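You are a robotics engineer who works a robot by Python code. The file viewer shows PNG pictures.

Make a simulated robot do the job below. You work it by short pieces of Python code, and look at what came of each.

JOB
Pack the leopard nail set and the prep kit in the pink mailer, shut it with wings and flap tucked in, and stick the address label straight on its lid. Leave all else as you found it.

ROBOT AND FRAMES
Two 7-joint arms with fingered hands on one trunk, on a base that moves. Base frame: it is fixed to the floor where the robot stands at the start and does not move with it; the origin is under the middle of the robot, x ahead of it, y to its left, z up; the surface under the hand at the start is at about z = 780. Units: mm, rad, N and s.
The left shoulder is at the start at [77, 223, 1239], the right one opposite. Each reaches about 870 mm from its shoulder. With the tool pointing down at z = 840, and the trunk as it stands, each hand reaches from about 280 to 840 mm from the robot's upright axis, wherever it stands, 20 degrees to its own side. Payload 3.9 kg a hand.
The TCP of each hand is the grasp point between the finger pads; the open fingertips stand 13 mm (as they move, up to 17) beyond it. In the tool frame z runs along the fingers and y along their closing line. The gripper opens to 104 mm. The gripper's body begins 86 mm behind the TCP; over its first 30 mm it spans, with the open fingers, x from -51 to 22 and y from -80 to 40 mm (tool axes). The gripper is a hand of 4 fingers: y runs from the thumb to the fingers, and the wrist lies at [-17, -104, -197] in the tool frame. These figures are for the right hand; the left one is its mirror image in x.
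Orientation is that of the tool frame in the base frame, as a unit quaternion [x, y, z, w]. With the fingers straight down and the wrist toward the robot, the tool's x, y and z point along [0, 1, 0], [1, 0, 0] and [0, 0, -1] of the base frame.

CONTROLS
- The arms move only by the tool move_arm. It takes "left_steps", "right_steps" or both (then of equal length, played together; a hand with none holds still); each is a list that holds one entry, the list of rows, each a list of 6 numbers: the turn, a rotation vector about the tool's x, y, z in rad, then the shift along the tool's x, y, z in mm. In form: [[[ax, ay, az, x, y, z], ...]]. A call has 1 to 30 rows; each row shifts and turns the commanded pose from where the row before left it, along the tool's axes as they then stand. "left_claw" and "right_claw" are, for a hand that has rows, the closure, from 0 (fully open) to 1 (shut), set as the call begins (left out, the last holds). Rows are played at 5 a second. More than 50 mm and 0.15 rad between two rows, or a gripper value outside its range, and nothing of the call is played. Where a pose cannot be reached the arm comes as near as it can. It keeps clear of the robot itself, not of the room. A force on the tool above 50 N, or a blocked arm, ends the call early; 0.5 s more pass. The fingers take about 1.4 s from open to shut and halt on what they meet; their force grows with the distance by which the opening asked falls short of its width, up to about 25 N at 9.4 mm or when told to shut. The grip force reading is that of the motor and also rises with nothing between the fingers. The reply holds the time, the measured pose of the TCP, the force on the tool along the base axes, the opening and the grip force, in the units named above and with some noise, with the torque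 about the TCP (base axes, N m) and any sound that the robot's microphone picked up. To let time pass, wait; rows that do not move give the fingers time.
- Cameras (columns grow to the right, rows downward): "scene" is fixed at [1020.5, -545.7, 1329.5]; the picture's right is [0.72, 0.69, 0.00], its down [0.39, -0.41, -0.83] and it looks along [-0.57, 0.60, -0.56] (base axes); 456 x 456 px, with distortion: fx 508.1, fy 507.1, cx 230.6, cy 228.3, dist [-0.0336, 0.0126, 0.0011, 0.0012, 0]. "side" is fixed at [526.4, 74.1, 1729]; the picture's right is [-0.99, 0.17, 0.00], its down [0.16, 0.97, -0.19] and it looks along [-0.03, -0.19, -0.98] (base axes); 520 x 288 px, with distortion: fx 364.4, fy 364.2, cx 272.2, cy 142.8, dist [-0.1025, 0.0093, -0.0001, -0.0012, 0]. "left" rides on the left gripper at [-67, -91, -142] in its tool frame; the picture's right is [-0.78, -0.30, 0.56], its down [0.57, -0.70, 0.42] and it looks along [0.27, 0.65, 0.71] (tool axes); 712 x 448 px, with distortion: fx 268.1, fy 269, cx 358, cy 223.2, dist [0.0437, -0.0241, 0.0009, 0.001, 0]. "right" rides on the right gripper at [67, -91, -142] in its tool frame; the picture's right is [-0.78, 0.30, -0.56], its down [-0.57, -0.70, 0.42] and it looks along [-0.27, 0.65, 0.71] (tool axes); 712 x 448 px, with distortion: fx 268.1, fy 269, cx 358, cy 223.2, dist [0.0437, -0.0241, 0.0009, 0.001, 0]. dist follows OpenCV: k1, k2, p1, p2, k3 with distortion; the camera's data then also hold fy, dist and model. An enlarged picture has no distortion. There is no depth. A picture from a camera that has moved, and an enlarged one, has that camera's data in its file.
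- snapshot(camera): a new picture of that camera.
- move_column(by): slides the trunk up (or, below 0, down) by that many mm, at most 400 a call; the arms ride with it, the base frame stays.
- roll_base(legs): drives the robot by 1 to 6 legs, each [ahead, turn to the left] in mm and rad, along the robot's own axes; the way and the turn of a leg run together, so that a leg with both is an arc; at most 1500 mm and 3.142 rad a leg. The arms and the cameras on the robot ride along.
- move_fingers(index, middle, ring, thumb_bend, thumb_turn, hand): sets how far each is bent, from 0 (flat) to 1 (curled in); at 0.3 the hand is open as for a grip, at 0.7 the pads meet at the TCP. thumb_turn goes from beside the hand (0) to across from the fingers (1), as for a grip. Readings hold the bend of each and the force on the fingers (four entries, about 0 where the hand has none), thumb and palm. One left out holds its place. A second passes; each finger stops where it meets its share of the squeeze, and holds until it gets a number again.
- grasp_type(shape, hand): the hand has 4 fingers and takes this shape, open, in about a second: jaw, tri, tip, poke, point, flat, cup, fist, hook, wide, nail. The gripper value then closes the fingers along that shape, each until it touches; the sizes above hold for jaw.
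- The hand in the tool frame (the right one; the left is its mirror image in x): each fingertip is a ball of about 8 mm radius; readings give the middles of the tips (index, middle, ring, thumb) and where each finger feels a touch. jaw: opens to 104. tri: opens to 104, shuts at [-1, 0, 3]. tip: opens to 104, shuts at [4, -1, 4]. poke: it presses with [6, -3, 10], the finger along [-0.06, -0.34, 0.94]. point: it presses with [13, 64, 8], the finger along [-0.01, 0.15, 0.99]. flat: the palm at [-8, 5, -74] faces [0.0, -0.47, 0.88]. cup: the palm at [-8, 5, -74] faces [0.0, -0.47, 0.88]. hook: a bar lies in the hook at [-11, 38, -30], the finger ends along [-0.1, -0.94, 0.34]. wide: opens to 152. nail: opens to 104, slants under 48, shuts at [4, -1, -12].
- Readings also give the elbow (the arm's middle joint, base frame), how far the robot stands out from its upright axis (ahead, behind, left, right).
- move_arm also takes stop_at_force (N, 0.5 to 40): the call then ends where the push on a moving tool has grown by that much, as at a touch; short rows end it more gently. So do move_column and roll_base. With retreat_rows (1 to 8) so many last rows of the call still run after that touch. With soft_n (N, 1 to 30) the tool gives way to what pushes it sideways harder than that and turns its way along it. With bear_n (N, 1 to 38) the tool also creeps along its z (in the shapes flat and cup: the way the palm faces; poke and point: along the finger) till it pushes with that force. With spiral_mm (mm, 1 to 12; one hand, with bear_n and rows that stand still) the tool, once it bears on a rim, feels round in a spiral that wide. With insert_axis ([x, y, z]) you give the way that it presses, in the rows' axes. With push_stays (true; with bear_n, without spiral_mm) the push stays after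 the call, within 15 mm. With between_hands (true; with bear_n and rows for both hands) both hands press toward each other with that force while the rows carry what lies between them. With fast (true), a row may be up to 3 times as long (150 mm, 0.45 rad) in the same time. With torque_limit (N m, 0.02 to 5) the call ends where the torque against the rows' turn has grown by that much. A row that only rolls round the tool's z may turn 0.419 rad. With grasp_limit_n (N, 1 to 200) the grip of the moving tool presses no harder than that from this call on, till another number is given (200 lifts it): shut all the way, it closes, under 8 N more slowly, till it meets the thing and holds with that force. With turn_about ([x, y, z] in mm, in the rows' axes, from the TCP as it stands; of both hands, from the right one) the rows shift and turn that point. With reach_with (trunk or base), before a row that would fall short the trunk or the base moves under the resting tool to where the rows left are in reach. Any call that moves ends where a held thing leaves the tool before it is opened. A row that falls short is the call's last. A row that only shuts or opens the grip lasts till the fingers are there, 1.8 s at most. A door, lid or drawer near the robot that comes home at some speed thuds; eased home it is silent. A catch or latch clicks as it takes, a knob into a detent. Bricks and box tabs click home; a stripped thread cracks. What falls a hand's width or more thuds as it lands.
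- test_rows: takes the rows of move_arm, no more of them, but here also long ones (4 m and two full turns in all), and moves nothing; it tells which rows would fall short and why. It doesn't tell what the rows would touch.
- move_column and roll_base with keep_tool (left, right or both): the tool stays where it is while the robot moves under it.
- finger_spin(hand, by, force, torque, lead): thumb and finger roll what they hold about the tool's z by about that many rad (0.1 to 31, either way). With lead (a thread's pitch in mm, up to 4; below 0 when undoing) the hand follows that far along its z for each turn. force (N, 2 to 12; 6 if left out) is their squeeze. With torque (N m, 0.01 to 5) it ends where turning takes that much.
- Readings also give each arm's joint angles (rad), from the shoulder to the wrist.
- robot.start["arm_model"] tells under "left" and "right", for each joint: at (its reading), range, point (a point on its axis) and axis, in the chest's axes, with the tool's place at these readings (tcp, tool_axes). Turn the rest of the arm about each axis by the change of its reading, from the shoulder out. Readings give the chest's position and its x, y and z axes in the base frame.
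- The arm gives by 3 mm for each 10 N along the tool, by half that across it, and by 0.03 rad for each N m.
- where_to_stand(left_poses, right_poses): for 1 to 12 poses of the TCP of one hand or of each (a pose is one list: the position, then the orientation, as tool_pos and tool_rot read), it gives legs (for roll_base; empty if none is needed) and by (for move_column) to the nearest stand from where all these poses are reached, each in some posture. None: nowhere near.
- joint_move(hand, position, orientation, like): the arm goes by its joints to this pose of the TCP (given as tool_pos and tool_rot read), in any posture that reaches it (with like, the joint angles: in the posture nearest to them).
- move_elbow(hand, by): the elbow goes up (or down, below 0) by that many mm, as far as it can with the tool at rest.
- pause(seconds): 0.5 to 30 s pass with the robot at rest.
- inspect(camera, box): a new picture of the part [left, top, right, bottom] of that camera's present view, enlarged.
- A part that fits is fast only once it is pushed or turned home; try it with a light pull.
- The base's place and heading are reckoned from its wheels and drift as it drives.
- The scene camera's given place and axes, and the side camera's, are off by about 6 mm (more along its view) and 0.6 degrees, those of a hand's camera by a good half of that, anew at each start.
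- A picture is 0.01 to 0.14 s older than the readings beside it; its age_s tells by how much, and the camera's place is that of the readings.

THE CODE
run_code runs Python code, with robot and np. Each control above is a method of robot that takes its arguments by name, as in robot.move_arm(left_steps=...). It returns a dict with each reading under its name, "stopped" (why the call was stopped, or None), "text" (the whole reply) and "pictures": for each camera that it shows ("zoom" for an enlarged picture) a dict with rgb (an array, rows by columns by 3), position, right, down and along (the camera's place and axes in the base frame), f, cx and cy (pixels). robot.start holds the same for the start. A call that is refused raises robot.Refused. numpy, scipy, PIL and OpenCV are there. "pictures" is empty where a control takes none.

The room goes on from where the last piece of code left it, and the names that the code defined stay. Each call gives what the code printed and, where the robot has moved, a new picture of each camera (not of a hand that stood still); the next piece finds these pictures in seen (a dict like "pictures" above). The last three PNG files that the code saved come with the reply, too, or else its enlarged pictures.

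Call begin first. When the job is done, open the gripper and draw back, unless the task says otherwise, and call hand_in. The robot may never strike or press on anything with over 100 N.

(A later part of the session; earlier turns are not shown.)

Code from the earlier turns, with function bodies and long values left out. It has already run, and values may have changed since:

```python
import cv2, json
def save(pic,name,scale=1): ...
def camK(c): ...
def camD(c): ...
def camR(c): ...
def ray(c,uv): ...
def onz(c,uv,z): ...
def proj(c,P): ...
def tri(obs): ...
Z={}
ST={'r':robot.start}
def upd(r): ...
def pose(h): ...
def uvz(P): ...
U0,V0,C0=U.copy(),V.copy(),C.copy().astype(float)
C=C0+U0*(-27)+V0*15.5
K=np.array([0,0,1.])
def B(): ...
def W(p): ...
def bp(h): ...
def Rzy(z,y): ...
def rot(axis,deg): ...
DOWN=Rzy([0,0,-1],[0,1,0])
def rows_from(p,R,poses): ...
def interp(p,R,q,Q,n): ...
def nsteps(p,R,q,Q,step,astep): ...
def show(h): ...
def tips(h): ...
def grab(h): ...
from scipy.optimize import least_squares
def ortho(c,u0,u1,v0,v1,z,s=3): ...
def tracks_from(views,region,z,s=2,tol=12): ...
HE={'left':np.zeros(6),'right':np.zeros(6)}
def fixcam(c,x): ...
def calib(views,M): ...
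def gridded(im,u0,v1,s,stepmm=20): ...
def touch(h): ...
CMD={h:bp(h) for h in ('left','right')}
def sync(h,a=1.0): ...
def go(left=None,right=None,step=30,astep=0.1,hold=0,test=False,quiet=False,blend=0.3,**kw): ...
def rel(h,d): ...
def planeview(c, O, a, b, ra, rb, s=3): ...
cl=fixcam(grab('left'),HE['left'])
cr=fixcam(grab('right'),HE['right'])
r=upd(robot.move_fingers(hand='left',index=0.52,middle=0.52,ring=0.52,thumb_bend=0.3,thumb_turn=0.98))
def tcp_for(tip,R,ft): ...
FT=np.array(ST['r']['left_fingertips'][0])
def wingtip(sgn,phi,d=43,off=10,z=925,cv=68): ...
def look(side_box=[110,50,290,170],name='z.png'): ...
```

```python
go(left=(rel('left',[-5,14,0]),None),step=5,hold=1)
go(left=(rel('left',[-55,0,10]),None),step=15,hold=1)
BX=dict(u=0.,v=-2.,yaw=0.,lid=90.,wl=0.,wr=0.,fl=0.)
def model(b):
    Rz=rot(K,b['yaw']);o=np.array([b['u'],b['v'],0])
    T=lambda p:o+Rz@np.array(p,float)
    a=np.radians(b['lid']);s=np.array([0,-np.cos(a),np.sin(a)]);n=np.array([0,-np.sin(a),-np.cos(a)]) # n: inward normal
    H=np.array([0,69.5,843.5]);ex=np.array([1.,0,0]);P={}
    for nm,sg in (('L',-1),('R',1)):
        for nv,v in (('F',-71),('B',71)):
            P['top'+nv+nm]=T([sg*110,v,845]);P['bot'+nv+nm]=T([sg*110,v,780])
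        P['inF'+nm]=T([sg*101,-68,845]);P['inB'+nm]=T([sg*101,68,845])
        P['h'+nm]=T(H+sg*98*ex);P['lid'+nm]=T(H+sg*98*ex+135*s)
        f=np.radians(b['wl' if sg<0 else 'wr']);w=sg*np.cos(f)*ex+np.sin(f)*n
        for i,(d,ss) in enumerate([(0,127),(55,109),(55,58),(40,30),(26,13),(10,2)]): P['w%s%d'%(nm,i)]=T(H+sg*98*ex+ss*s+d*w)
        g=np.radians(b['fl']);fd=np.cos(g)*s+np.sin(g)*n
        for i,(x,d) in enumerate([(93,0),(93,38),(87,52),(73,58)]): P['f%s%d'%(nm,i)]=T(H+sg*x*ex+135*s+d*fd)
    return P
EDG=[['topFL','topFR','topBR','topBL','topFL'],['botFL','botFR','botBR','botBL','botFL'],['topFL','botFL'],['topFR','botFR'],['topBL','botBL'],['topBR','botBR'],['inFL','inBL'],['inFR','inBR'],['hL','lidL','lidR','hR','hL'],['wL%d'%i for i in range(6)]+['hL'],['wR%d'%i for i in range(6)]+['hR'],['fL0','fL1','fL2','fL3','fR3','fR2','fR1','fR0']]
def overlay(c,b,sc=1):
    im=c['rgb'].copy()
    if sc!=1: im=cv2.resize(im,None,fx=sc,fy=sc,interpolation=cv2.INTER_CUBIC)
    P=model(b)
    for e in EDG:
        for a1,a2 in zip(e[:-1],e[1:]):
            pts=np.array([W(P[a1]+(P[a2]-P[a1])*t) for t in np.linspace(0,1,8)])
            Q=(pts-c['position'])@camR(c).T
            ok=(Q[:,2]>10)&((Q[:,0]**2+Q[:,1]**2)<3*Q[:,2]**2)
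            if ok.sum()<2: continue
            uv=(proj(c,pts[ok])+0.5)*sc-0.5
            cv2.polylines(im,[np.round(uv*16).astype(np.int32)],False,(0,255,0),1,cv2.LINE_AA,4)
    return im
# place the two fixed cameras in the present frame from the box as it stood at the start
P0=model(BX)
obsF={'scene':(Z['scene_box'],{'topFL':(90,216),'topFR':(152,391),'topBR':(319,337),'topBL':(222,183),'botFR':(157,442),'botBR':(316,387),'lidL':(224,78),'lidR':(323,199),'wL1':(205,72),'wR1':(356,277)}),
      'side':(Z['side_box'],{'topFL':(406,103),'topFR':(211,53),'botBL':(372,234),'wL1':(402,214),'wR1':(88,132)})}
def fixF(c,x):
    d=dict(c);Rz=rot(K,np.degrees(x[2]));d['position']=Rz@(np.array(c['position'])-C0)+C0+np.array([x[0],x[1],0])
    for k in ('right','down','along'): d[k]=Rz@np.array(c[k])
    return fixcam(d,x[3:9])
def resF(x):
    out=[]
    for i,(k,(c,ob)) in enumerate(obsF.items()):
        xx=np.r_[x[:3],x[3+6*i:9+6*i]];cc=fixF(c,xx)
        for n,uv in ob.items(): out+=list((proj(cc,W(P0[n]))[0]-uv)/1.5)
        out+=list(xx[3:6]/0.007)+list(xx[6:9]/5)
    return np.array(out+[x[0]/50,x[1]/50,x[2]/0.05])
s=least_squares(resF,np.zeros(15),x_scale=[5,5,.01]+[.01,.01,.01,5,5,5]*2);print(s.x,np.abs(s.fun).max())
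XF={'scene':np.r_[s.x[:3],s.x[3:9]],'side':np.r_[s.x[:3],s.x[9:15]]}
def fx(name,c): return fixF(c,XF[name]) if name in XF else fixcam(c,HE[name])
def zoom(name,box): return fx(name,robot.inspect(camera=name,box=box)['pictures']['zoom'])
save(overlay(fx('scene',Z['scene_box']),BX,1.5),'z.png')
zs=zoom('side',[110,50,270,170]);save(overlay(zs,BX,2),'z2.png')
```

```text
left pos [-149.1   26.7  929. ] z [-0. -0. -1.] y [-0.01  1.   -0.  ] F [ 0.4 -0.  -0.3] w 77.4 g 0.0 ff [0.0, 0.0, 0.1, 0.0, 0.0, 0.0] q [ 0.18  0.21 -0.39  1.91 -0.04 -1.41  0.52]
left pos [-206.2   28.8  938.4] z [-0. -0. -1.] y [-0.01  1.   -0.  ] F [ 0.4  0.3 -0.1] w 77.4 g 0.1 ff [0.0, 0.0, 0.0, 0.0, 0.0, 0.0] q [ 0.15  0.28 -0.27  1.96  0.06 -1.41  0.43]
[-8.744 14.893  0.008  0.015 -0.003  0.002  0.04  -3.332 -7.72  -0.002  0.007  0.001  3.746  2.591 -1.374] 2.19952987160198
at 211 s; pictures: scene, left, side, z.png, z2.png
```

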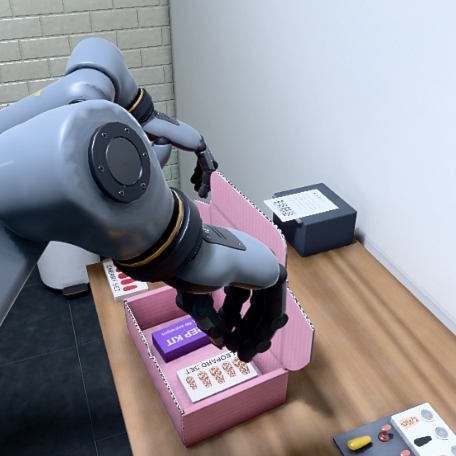

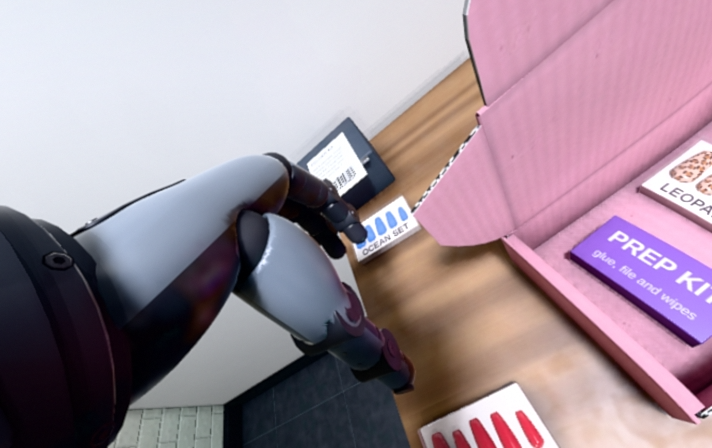

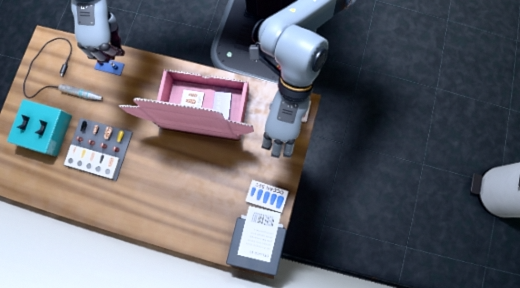

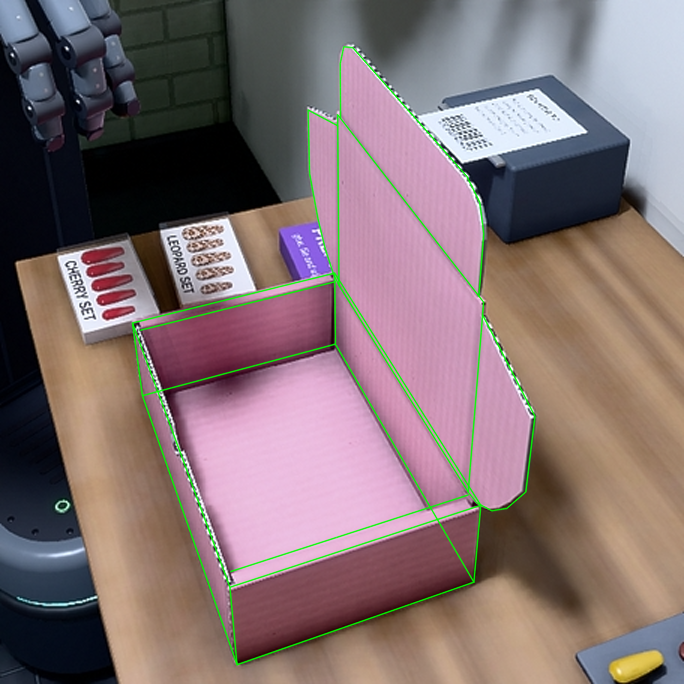

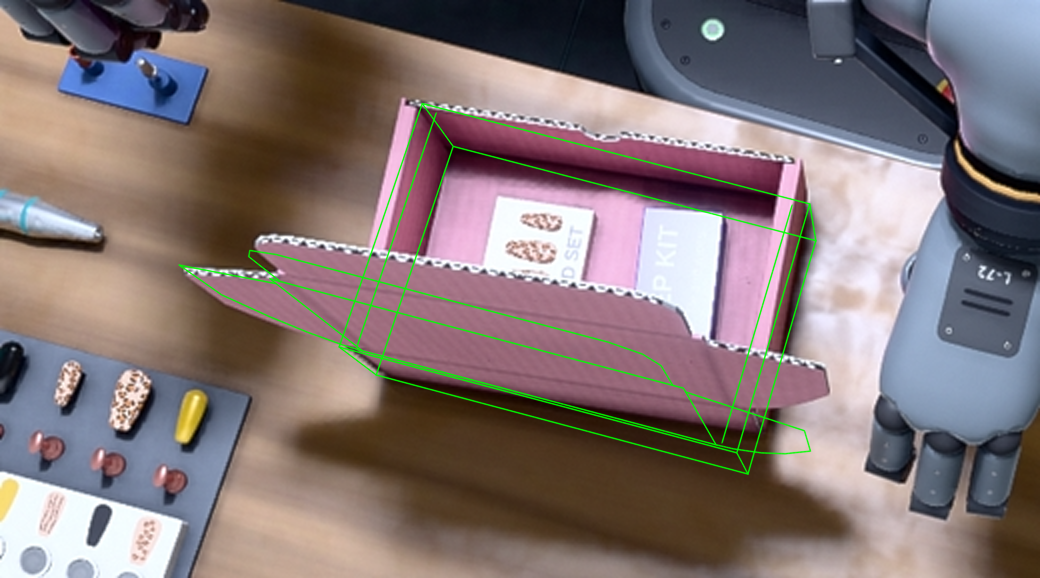

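```python
def fit(obs,free,b0=None):
    b=dict(b0 or BX)
    def res(x):
        b.update(dict(zip(free,x)));P=model(b);out=[]
        for c,sc,ob in obs:
            for n,uv in ob.items(): out+=list((proj(c,W(P[n]))[0]+0.5)*sc-0.5-np.array(uv))
        return np.array(out)
    s=least_squares(res,[b[k] for k in free],loss='soft_l1',f_scale=3);r=res(s.x)
    print({k:round(float(v),1) for k,v in b.items()},'max px',np.abs(r).max().round(1));return b
BX=fit([(zs,2,{'topFR':(403,99),'topFL':(801,160),'wR1':(184,271),'wL1':(824,366)}),(fx('scene',seen['scene']),1,{'topFL':(124,300),'botFR':(186,447),'botBR':(286,402),'wR1':(314,327)})],['u','v','yaw','lid'])
save(overlay(zs,BX,2),'z2.png')
def bf(p,b=None):
    b=b or BX; return np.array([b['u'],b['v'],0])+rot(K,b['yaw'])@np.array(p,float)
Rg=rot(K,BX['yaw'])@DOWN
go(right=(bf([60,-69.5,900]),Rg),right_claw=0.68,grasp_limit_n=200,hold=3);print(tips('right'))
```

```text
{'u': 3.9, 'v': -13.3, 'yaw': 6.1, 'lid': 88.4, 'wl': 0.0, 'wr': 0.0, 'fl': 0.0} max px 3.1
right pos [ 72.  -77.1 898.8] z [ 0.   -0.01 -1.  ] y [-0.11  0.99 -0.01] F [ 0.2 -0.5  0.1] w 31.7 g 0.1 ff [0.0, 0.0, 0.0, 0.0, 0.0, 0.0] q [ 0.18  0.57 -0.88  2.13 -0.   -1.36  0.94]
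[[  61.572  -54.516  894.553]
 [  80.205  -51.967  895.167]
 [ 101.529  -48.3    898.88 ]
 [  74.397 -101.791  896.147]]
at 213 s; pictures: scene, right, side, z2.png
```

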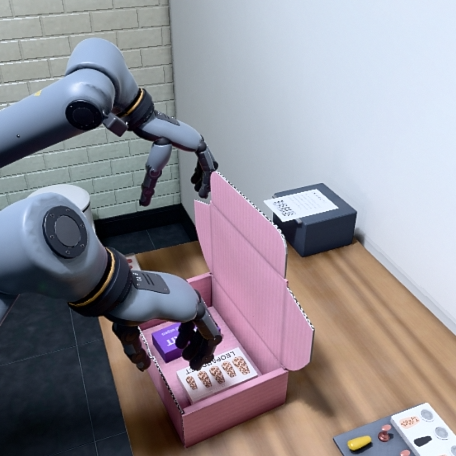

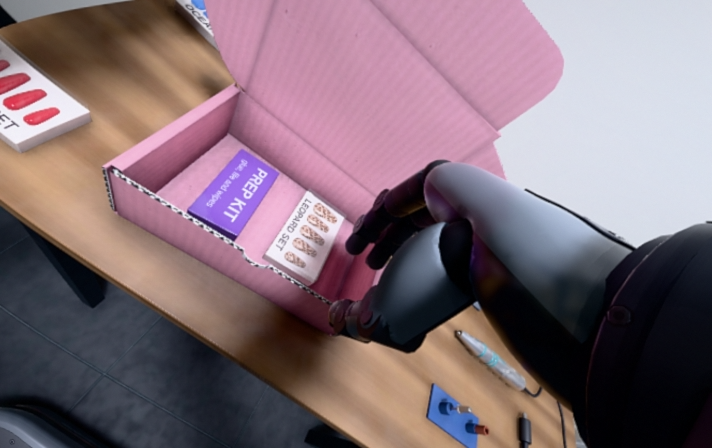

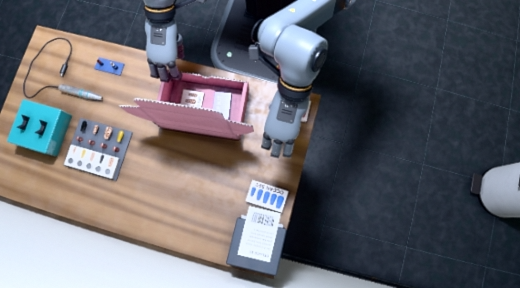

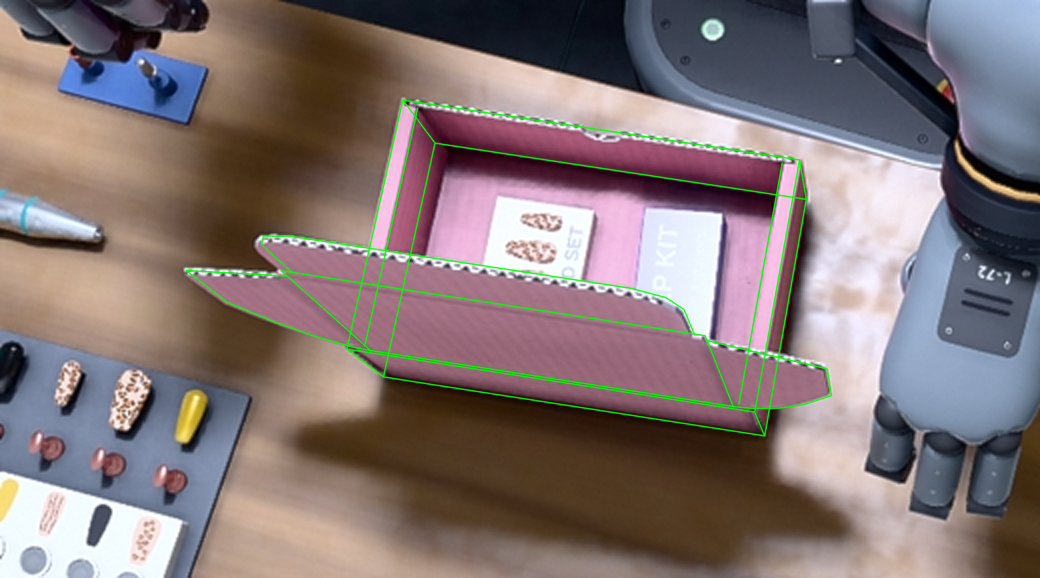

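```python
go(right=(bf([52,-69.5,870]),Rg),step=10)
go(right=(bf([52,-69.5,833]),Rg),step=5,stop_at_force=3)
go(right=(rel('right',[0,0,0]),None),hold=8,right_claw=1.0,grasp_limit_n=14);touch('right')
pw=CMD['right'][0].copy()
B0=dict(BX,u=0,v=-2,yaw=0)
go(right=(bf([52,-69.5,pw[2]],B0),DOWN),step=2,astep=0.015,hold=2);touch('right')
zs=zoom('side',[110,50,270,170]);save(overlay(zs,B0,2),'z2.png')
```

```text
right pos [ 61.  -77.4 868.8] z [ 0.   -0.01 -1.  ] y [-0.11  0.99 -0.01] F [-0.8  0.2 -0.6] w 31.7 g 0.0 ff [0.0, 0.0, 0.0, 0.1, 0.0, 0.0] q [ 0.17  0.55 -0.92  2.05 -0.06 -1.3   0.96]
right pos [ 63.8 -77.  834.4] z [ 0.   -0.01 -1.  ] y [-0.11  0.99 -0.01] F [-0.4 -0.3 -0.6] w 31.7 g 0.0 ff [0.0, 0.0, 0.1, 0.1, 0.0, 0.0] q [ 0.15  0.54 -0.94  1.96 -0.09 -1.2   0.99]
right pos [ 63.8 -76.9 834.3] z [ 0.   -0.01 -1.  ] y [-0.11  0.99 -0.01] F [-0.9  0.1 -0.1] w 0.0 g 14.0 ff [8.3, 2.0, 3.7, 0.1, 14.0, 0.0] q [ 0.15  0.54 -0.94  1.96 -0.09 -1.2   0.99]
['right_mean force: [-0.26, 0.19, -0.02]', 'right_touch: [[7.1, -1.5, 4.3], [-10.6, -0.7, 3.2], [-29.4, -1.6, 1.4], [-0.1, -4.6, 2.6]]']
right pos [ 52.  -71.4 834.5] z [-0.  0. -1.] y [0. 1. 0.] F [ 0.7  0.3 -0.3] w 0.0 g 14.4 ff [7.8, 1.7, 3.4, 0.0, 13.4, 0.0] q [ 0.16  0.46 -0.95  1.9  -0.18 -1.27  1.08]
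['right_mean force: [0.28, -0.29, -0.19]', 'right_touch: [[7.8, 0.4, 4.0], [-10.6, -0.9, 3.5], [-29.1, -1.5, -0.1], [-0.4, -4.5, 2.6]]']
at 222 s; pictures: scene, right, side, z2.png
```

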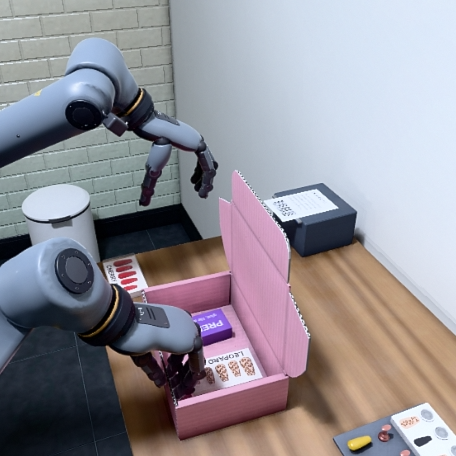

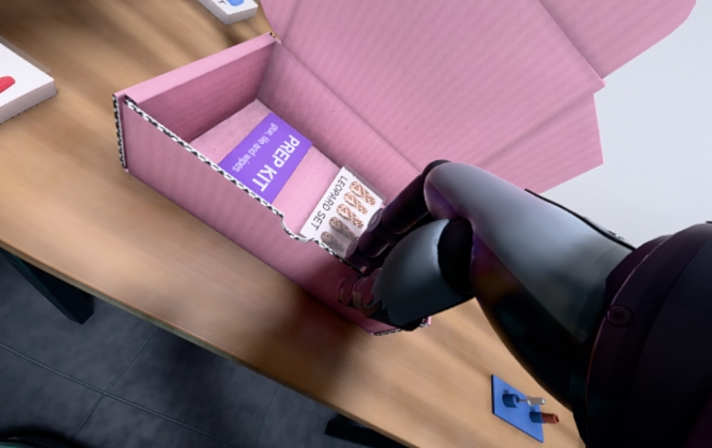

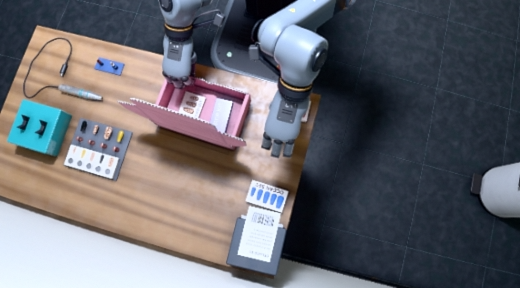

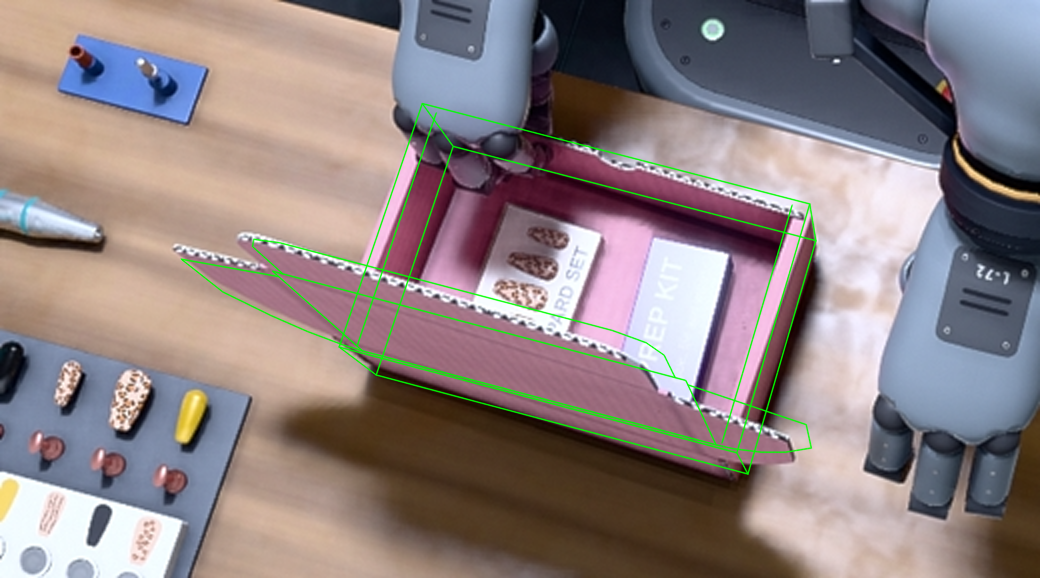

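```python
BX=fit([(zs,2,{'topFL':(810,214),'wR1':(173,247),'wL1':(790,438),'botBR':(375,370)}),(fx('scene',seen['scene']),1,{'botFR':(180,439),'botBR':(286,409),'wR1':(310,337),'wL1':(219,198)})],['u','v','yaw','lid'])
Rh=rot(K,-BX['yaw'])@DOWN
go(right=(rel('right',[-2,0,0]),Rh),step=2,astep=0.015,hold=1)
go(right=(rel('right',[0,0,0]),None),hold=6,bear_n=4);touch('right')
zs=zoom('side',[110,50,270,170]);save(overlay(zs,dict(B0,lid=88.5),2),'z2.png')
save(overlay(zoom('scene',[90,150,370,450]),dict(B0,lid=88.5),1.5),'z.png')
```

```text
{'u': 1.3, 'v': -0.6, 'yaw': -2.4, 'lid': 88.8, 'wl': 0.0, 'wr': 0.0, 'fl': 0.0} max px 4.3
right pos [ 50.7 -72.5 834.4] z [-0.  0. -1.] y [-0.04  1.    0.  ] F [-0.3  0.9 -0.1] w 0.0 g 13.5 ff [9.6, 1.7, 1.7, 0.0, 12.6, 0.1] q [ 0.16  0.47 -0.95  1.91 -0.16 -1.25  1.06]
right pos [ 49.5 -72.1 834.4] z [-0.    0.01 -1.  ] y [-0.03  1.    0.01] F [ 0.7 -0.7  3.9] w 0.0 g 14.2 ff [10.1, 1.6, 1.5, 0.0, 13.8, 0.0] q [ 0.16  0.47 -0.95  1.91 -0.16 -1.24  1.06]
['right_mean force: [0.39, -1.2, 3.63]', 'right_touch: [[8.5, 0.0, 3.7], [-11.8, -1.3, 2.9], [-29.2, -2.7, -0.7], [0.5, -3.5, 2.6]]']
at 224 s; pictures: scene, side, z2.png, z.png
```

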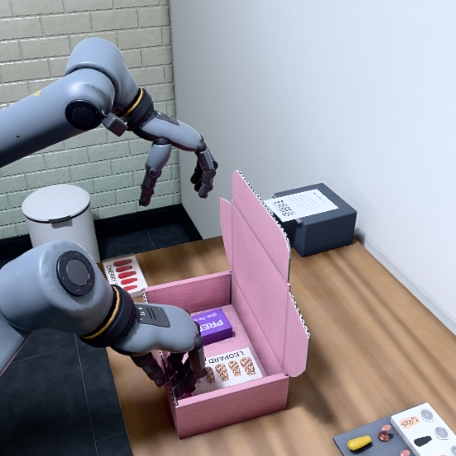

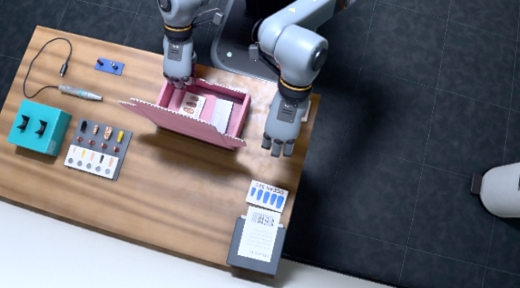

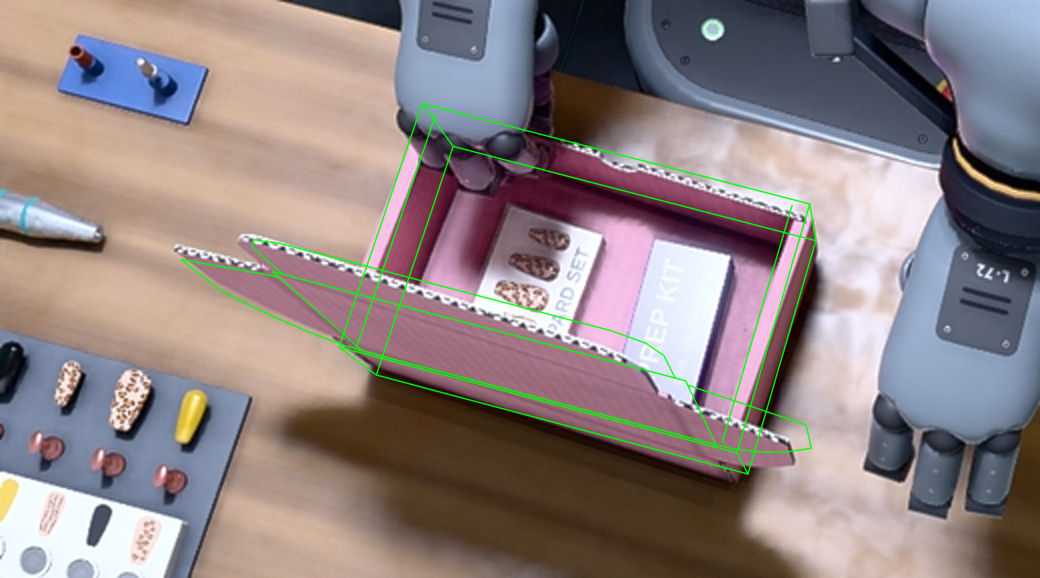

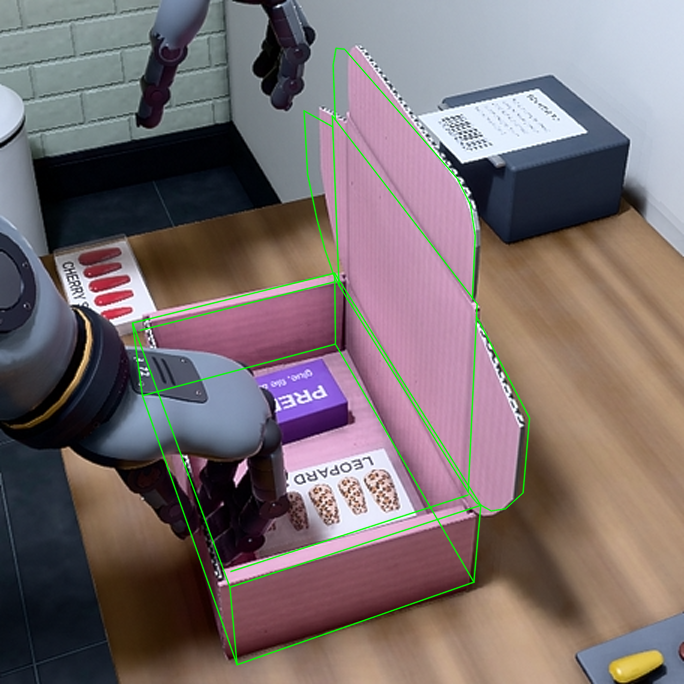

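```python
BX=fit([(zs,2,{'topFL':(811,217),'wR1':(174,247),'wL1':(791,440),'botBR':(376,370)}),(fx('scene',seen['scene']),1,{'botFR':(180,439),'botBR':(286,409),'wR1':(310,337),'wL1':(219,198)})],['u','v','yaw','lid'])
go(right=(rel('right',[0,0,0]),None),hold=8,bear_n=10,push_stays=True,grasp_limit_n=22);touch('right')
def wingtip(sgn,phi,d=43,off=10,z=925,b=None):
    b=b or BX;f=np.radians(phi);cv=69.5-(z-843.5)/np.tan(np.radians(b['lid']))
    return bf([sgn*(98+d*np.cos(f)+off*np.sin(f)),cv-d*np.sin(f)+off*np.cos(f),z],b)
FT=np.array(ST['r']['left_fingertips'][0]);print(FT)
t0=wingtip(-1,-10)
go(left=[(tcp_for(t0+[-50,0,5],DOWN,FT),DOWN),(tcp_for(t0,DOWN,FT),DOWN)],step=12)
for ph in (15,30,45):
    go(left=(tcp_for(wingtip(-1,ph),DOWN,FT),DOWN),step=4,hold=2);touch('left')
zs=zoom('side',[110,50,270,170]);save(overlay(zs,dict(BX,wl=45),2),'z2.png')
save(overlay(zoom('scene',[90,150,370,450]),dict(BX,wl=45),1.5),'z.png')
```

```text
{'u': 0.6, 'v': 0.1, 'yaw': -2.6, 'lid': 88.5, 'wl': 0.0, 'wr': 0.0, 'fl': 0.0} max px 4.7
right pos [ 49.3 -71.8 834. ] z [-0.    0.01 -1.  ] y [-0.03  1.    0.01] F [ 2.9 -1.8  9.3] w 0.0 g 22.1 ff [14.8, 3.6, 1.3, 0.0, 21.7, 0.0] q [ 0.16  0.47 -0.95  1.9  -0.16 -1.24  1.06]
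['right_mean force: [0.72, -2.41, 9.1]', 'right_touch: [[6.9, -0.2, 4.0], [-11.0, -0.3, 2.5], [-28.9, -2.9, -0.8], [-0.1, -3.3, 2.5]]']
[-10.1  31.9   4.3]
left pos [-143.4   59.5  930.7] z [-0.  0. -1.] y [0. 1. 0.] F [-0.1  0.2  0.4] w 77.4 g 0.1 ff [0.0, 0.0, 0.0, 0.1, 0.0, 0.1] q [ 0.27  0.2  -0.37  1.78 -0.02 -1.38  0.51]
left pos [-150.8   42.2  928. ] z [ 0.01  0.   -1.  ] y [0. 1. 0.] F [0.1 0.2 0.2] w 75.4 g 0.4 ff [0.6, 0.2, 0.1, 0.0, 0.0, 0.1] q [ 0.21  0.21 -0.37  1.85 -0.02 -1.39  0.5 ]
['left_mean force: [0.9, 1.14, 0.02]', 'left_touch: [[-10.0, 22.7, 3.8], -, -, -]']
left pos [-147.5   29.4  929.7] z [ 0.01  0.   -1.  ] y [0. 1. 0.] F [-1.   1.1  0.4] w 81.5 g 0.4 ff [1.4, 0.0, 0.0, 0.1, 0.0, 0.0] q [ 0.18  0.2  -0.38  1.9  -0.04 -1.4   0.51]
['left_mean force: [-0.11, 1.4, 0.22]', 'left_touch: [[-11.6, 28.2, 5.2], -, -, -]']
left pos [-143.2   17.4  929. ] z [-0. -0. -1.] y [-0.  1. -0.] F [-1.9  2.4  0.2] w 79.8 g 1.0 ff [2.5, 0.0, 0.0, 0.0, 0.0, 0.1] q [ 0.16  0.2  -0.4   1.93 -0.06 -1.42  0.52]
['left_mean force: [-1.28, 2.48, -0.14]', 'left_touch: [[-10.9, 27.7, 4.9], -, -, -]']
at 234 s; pictures: scene, left, side, z2.png, z.png
```

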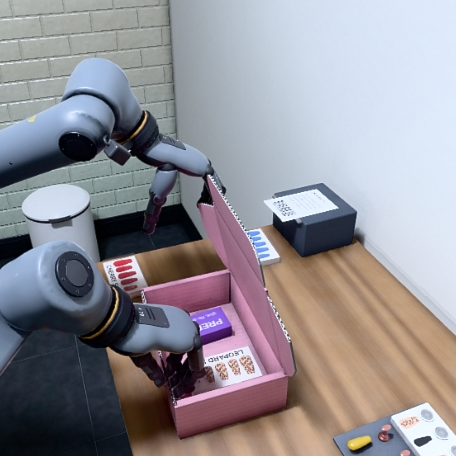

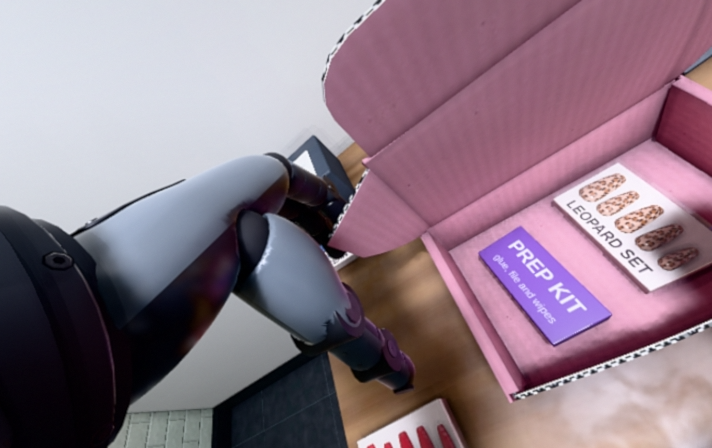

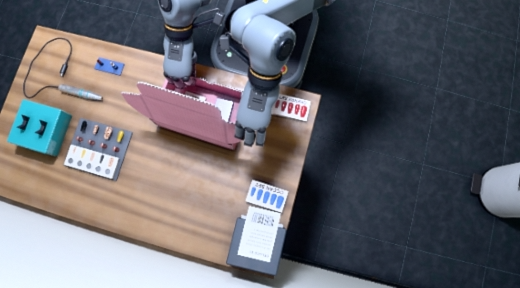

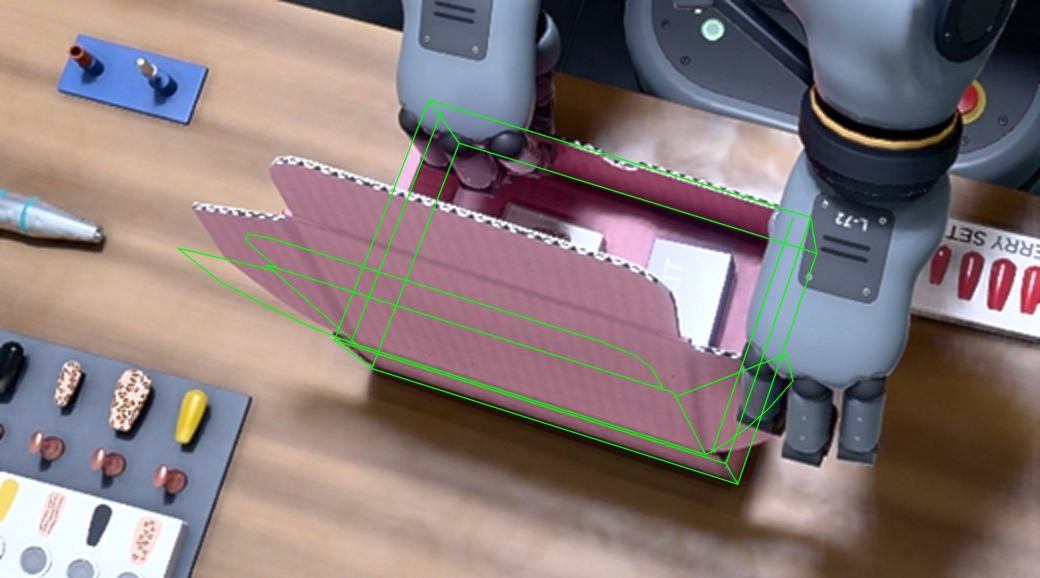

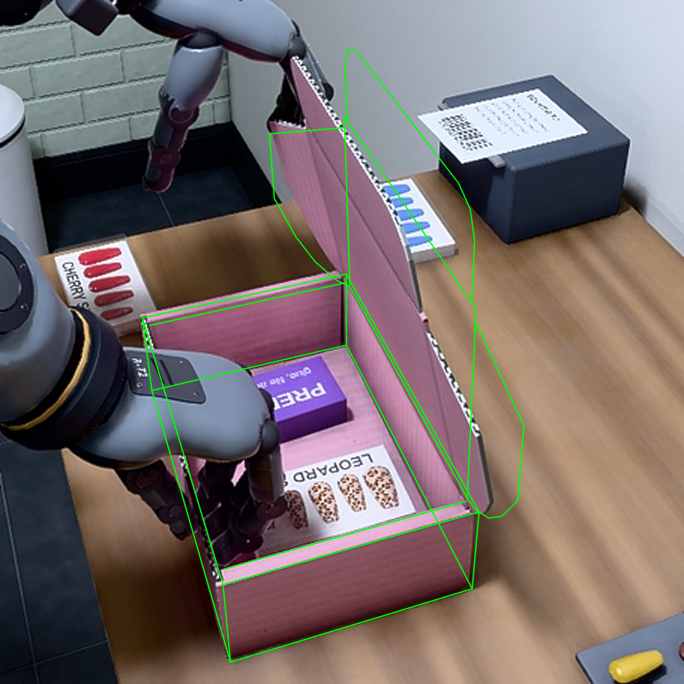

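```python
zc=zoom('scene',[90,150,370,450])
b1=fit([(zs,2,{'wR1':(193,205),'lidL':(690,340),'lidR':(287,212)}),(zc,1.5,{'wL1':(271,122),'lidR':(426,316)})],['lid','wl'])
go(left=(tcp_for(wingtip(-1,-12),DOWN,FT),DOWN),step=4,hold=4);touch('left')
zs=zoom('side',[110,50,270,170]);save(overlay(zs,dict(BX),2),'z2.png')
zc=zoom('scene',[90,150,370,450]);save(overlay(zc,dict(BX),1.5),'z.png')
```

```text
{'u': 0.6, 'v': 0.1, 'yaw': -2.6, 'lid': 77.4, 'wl': 12.4, 'wr': 0.0, 'fl': 0.0} max px 9.5
left pos [-143.7   59.6  929.2] z [ 0. -0. -1.] y [ 0.  1. -0.] F [-0.3  0.2 -0.4] w 74.6 g 0.0 ff [0.1, 0.0, 0.1, 0.0, 0.1, 0.0] q [ 0.27  0.19 -0.36  1.78 -0.02 -1.38  0.5 ]
['left_mean force: [0.06, 0.08, 0.11]']
at 237 s; pictures: scene, left, side, z2.png, z.png
```

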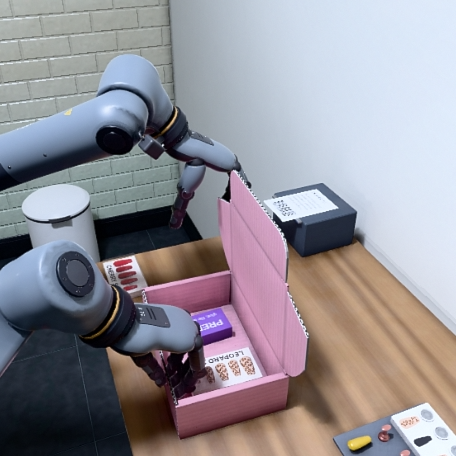

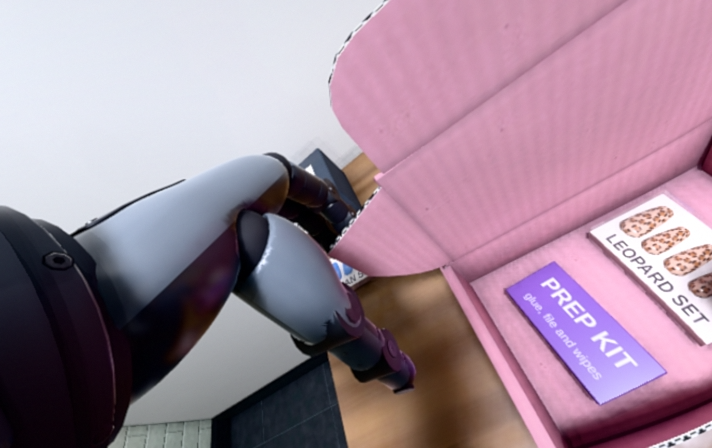

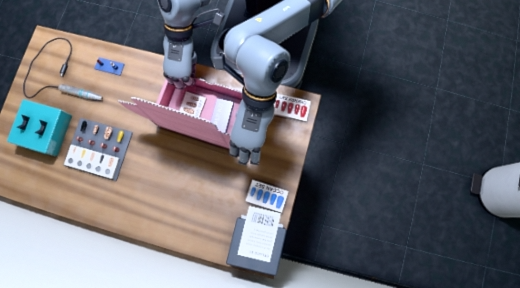

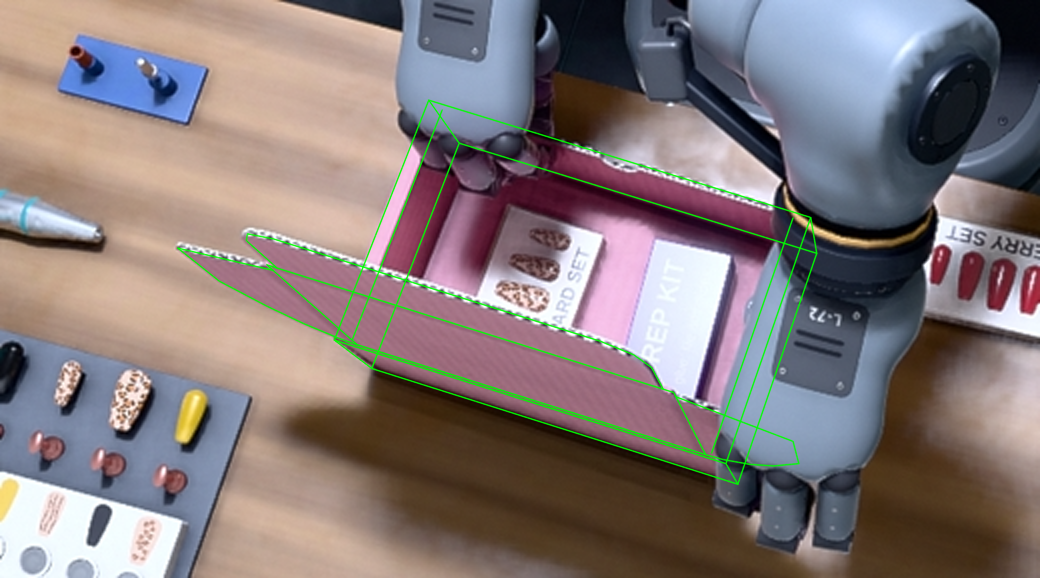

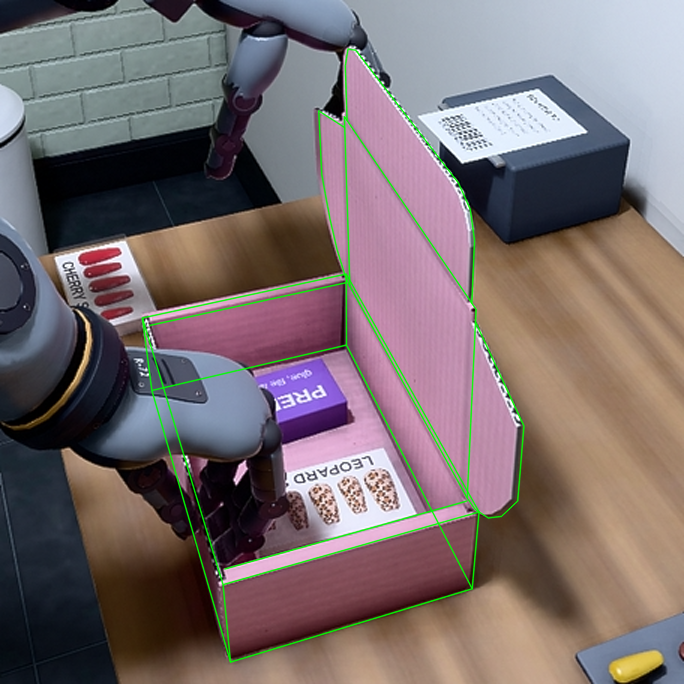

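```python
def mf(h):
    r=ST['r']
    for l in r['text'].split('\n'):
        if l.startswith(h+'_mean force'): return B().T@np.array(eval(l.split(':')[1]))
    return B().T@np.array(r[h+'_force'])
go(left=(tcp_for(wingtip(-1,-10,d=45,z=904),DOWN,FT),DOWN),step=6,quiet=True)
sh=0
for ph in (5,15,25,35,45,55):
    for it in range(2):
        t=wingtip(-1,ph,d=45,z=904)+[0,-sh,0]
        go(left=(tcp_for(t,DOWN,FT),DOWN),step=4,hold=3,quiet=True);F=mf('left')
        sh=0.5*sh+0.5*min(22,3.7*max(0,F[1]))
    print(ph,F.round(1),round(sh,1),tips('left')[0].round(1),ST['r']['left_finger forces'])
    if np.linalg.norm(F)>9: break
zs=zoom('side',[110,50,270,170]);save(overlay(zs,dict(BX,wl=50,lid=78),2),'z2.png')
zc=zoom('scene',[90,150,370,450]);save(overlay(zc,dict(BX,wl=50,lid=78),1.5),'z.png')
save(zoom('left',[300,120,560,330]),'z3.png')
```

```text
5 [-0.4  0.3  0.5] 1.1 [-139.5   77.3  906.4] [0.8, 0.0, 0.0, 0.0, 0.0, 0.0]
15 [-0.1  1.4  0.8] 3.7 [-139.5   67.5  903.5] [1.4, 0.1, 0.0, 0.0, 0.0, 0.1]
25 [-1.2  2.  -0.3] 6.3 [-138.6   58.1  903. ] [2.1, 0.0, 0.0, 0.0, 0.1, 0.0]
35 [-1.6  1.7 -0.7] 6.2 [-138.7   49.5  905.9] [1.9, 0.1, 0.1, 0.0, 0.0, 0.0]
45 [-2.   1.6 -0.8] 6.4 [-137.    42.3  906.6] [2.6, 0.0, 0.0, 0.0, 0.0, 0.0]
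55 [-2.1  1.6 -1.1] 5.9 [-131.2   36.7  905.7] [2.5, 0.0, 0.1, 0.0, 0.0, 0.0]
at 251 s; pictures: scene, left, side, z2.png, z.png, z3.png
```

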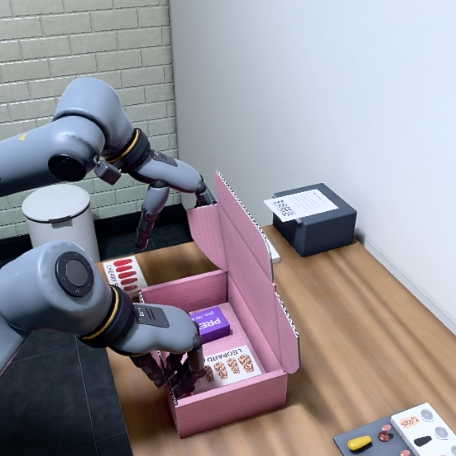

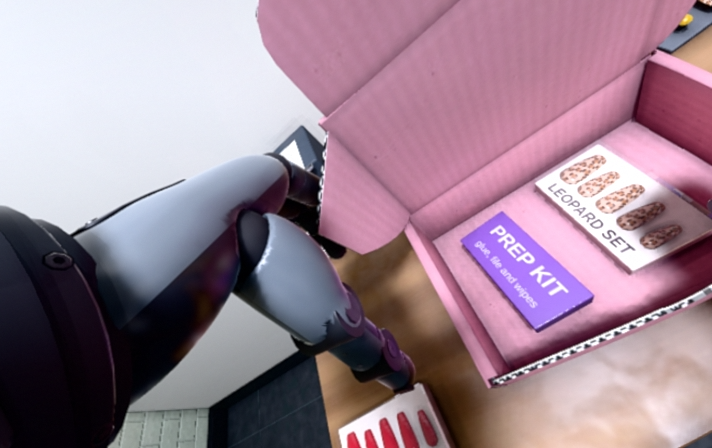

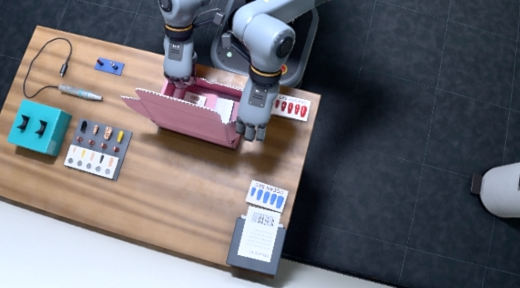

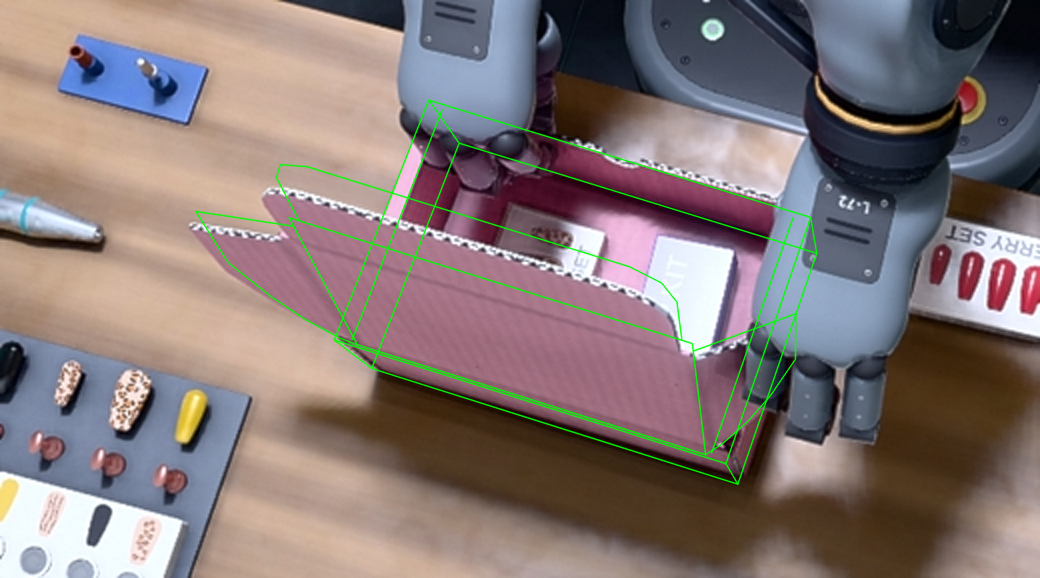

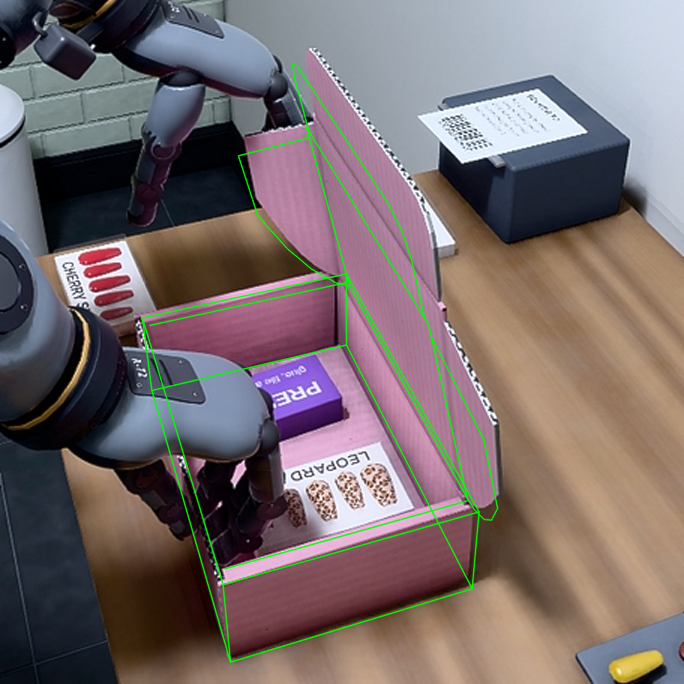

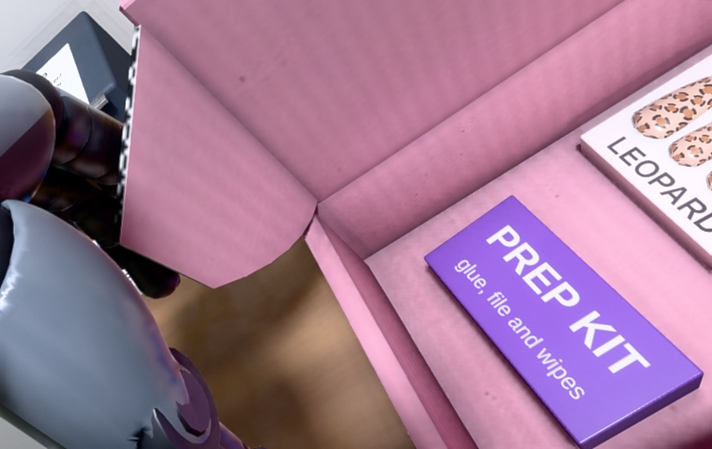

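```python
for ph in (65,75,85,95,105):
    for it in range(2):
        t=wingtip(-1,ph,d=43,z=904)+[0,-sh,0]
        go(left=(tcp_for(t,DOWN,FT),DOWN),step=4,hold=3,quiet=True);F=mf('left')
        sh=0.5*sh+0.5*min(22,3.7*F[1])
    print(ph,F.round(1),round(sh,1),tips('left')[0].round(1),ST['r']['left_finger forces'])
    if np.linalg.norm(F)>9: break
touch('left');touch('right')
zs=zoom('side',[110,50,270,170]);save(overlay(zs,dict(BX,wl=95),2),'z2.png')
zc=zoom('scene',[90,150,370,450]);save(overlay(zc,dict(BX,wl=95),1.5),'z.png')
save(zoom('left',[250,120,510,330]),'z3.png')
```

```text
65 [-1.9  1.5 -1. ] 5.5 [-124.1   30.5  904.8] [2.4, 0.0, 0.1, 0.0, 0.0, 0.0]
75 [-2.4  1.7 -1. ] 5.9 [-117.5   25.8  905.4] [2.8, 0.0, 0.1, 0.1, 0.0, 0.1]
85 [-3.2  1.5 -0.1] 5.8 [-112.9   20.5  904.6] [3.3, 0.0, 0.0, 0.0, 0.0, 0.0]
95 [-3.4  1.7  0. ] 6.2 [-104.1   18.8  904. ] [3.4, 0.1, 0.1, 0.0, 0.0, 0.0]
105 [-3.6  1.1 -0. ] 5.0 [-96.6  20.3 906.2] [3.3, 0.0, 0.0, 0.1, 0.0, 0.0]
['left_mean force: [-2.81, 2.48, -0.04]', 'left_touch: [[-20.3, 41.4, -45.2], -, -, -]']
['right_mean force: [2.12, -1.97, 9.44]', 'right_touch: [[8.0, -0.5, 3.7], [-9.7, -1.7, 2.5], [-29.4, -3.8, -0.3], [0.0, -4.7, 2.9]]']
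at 261 s; pictures: scene, left, side, z2.png, z.png, z3.png
```

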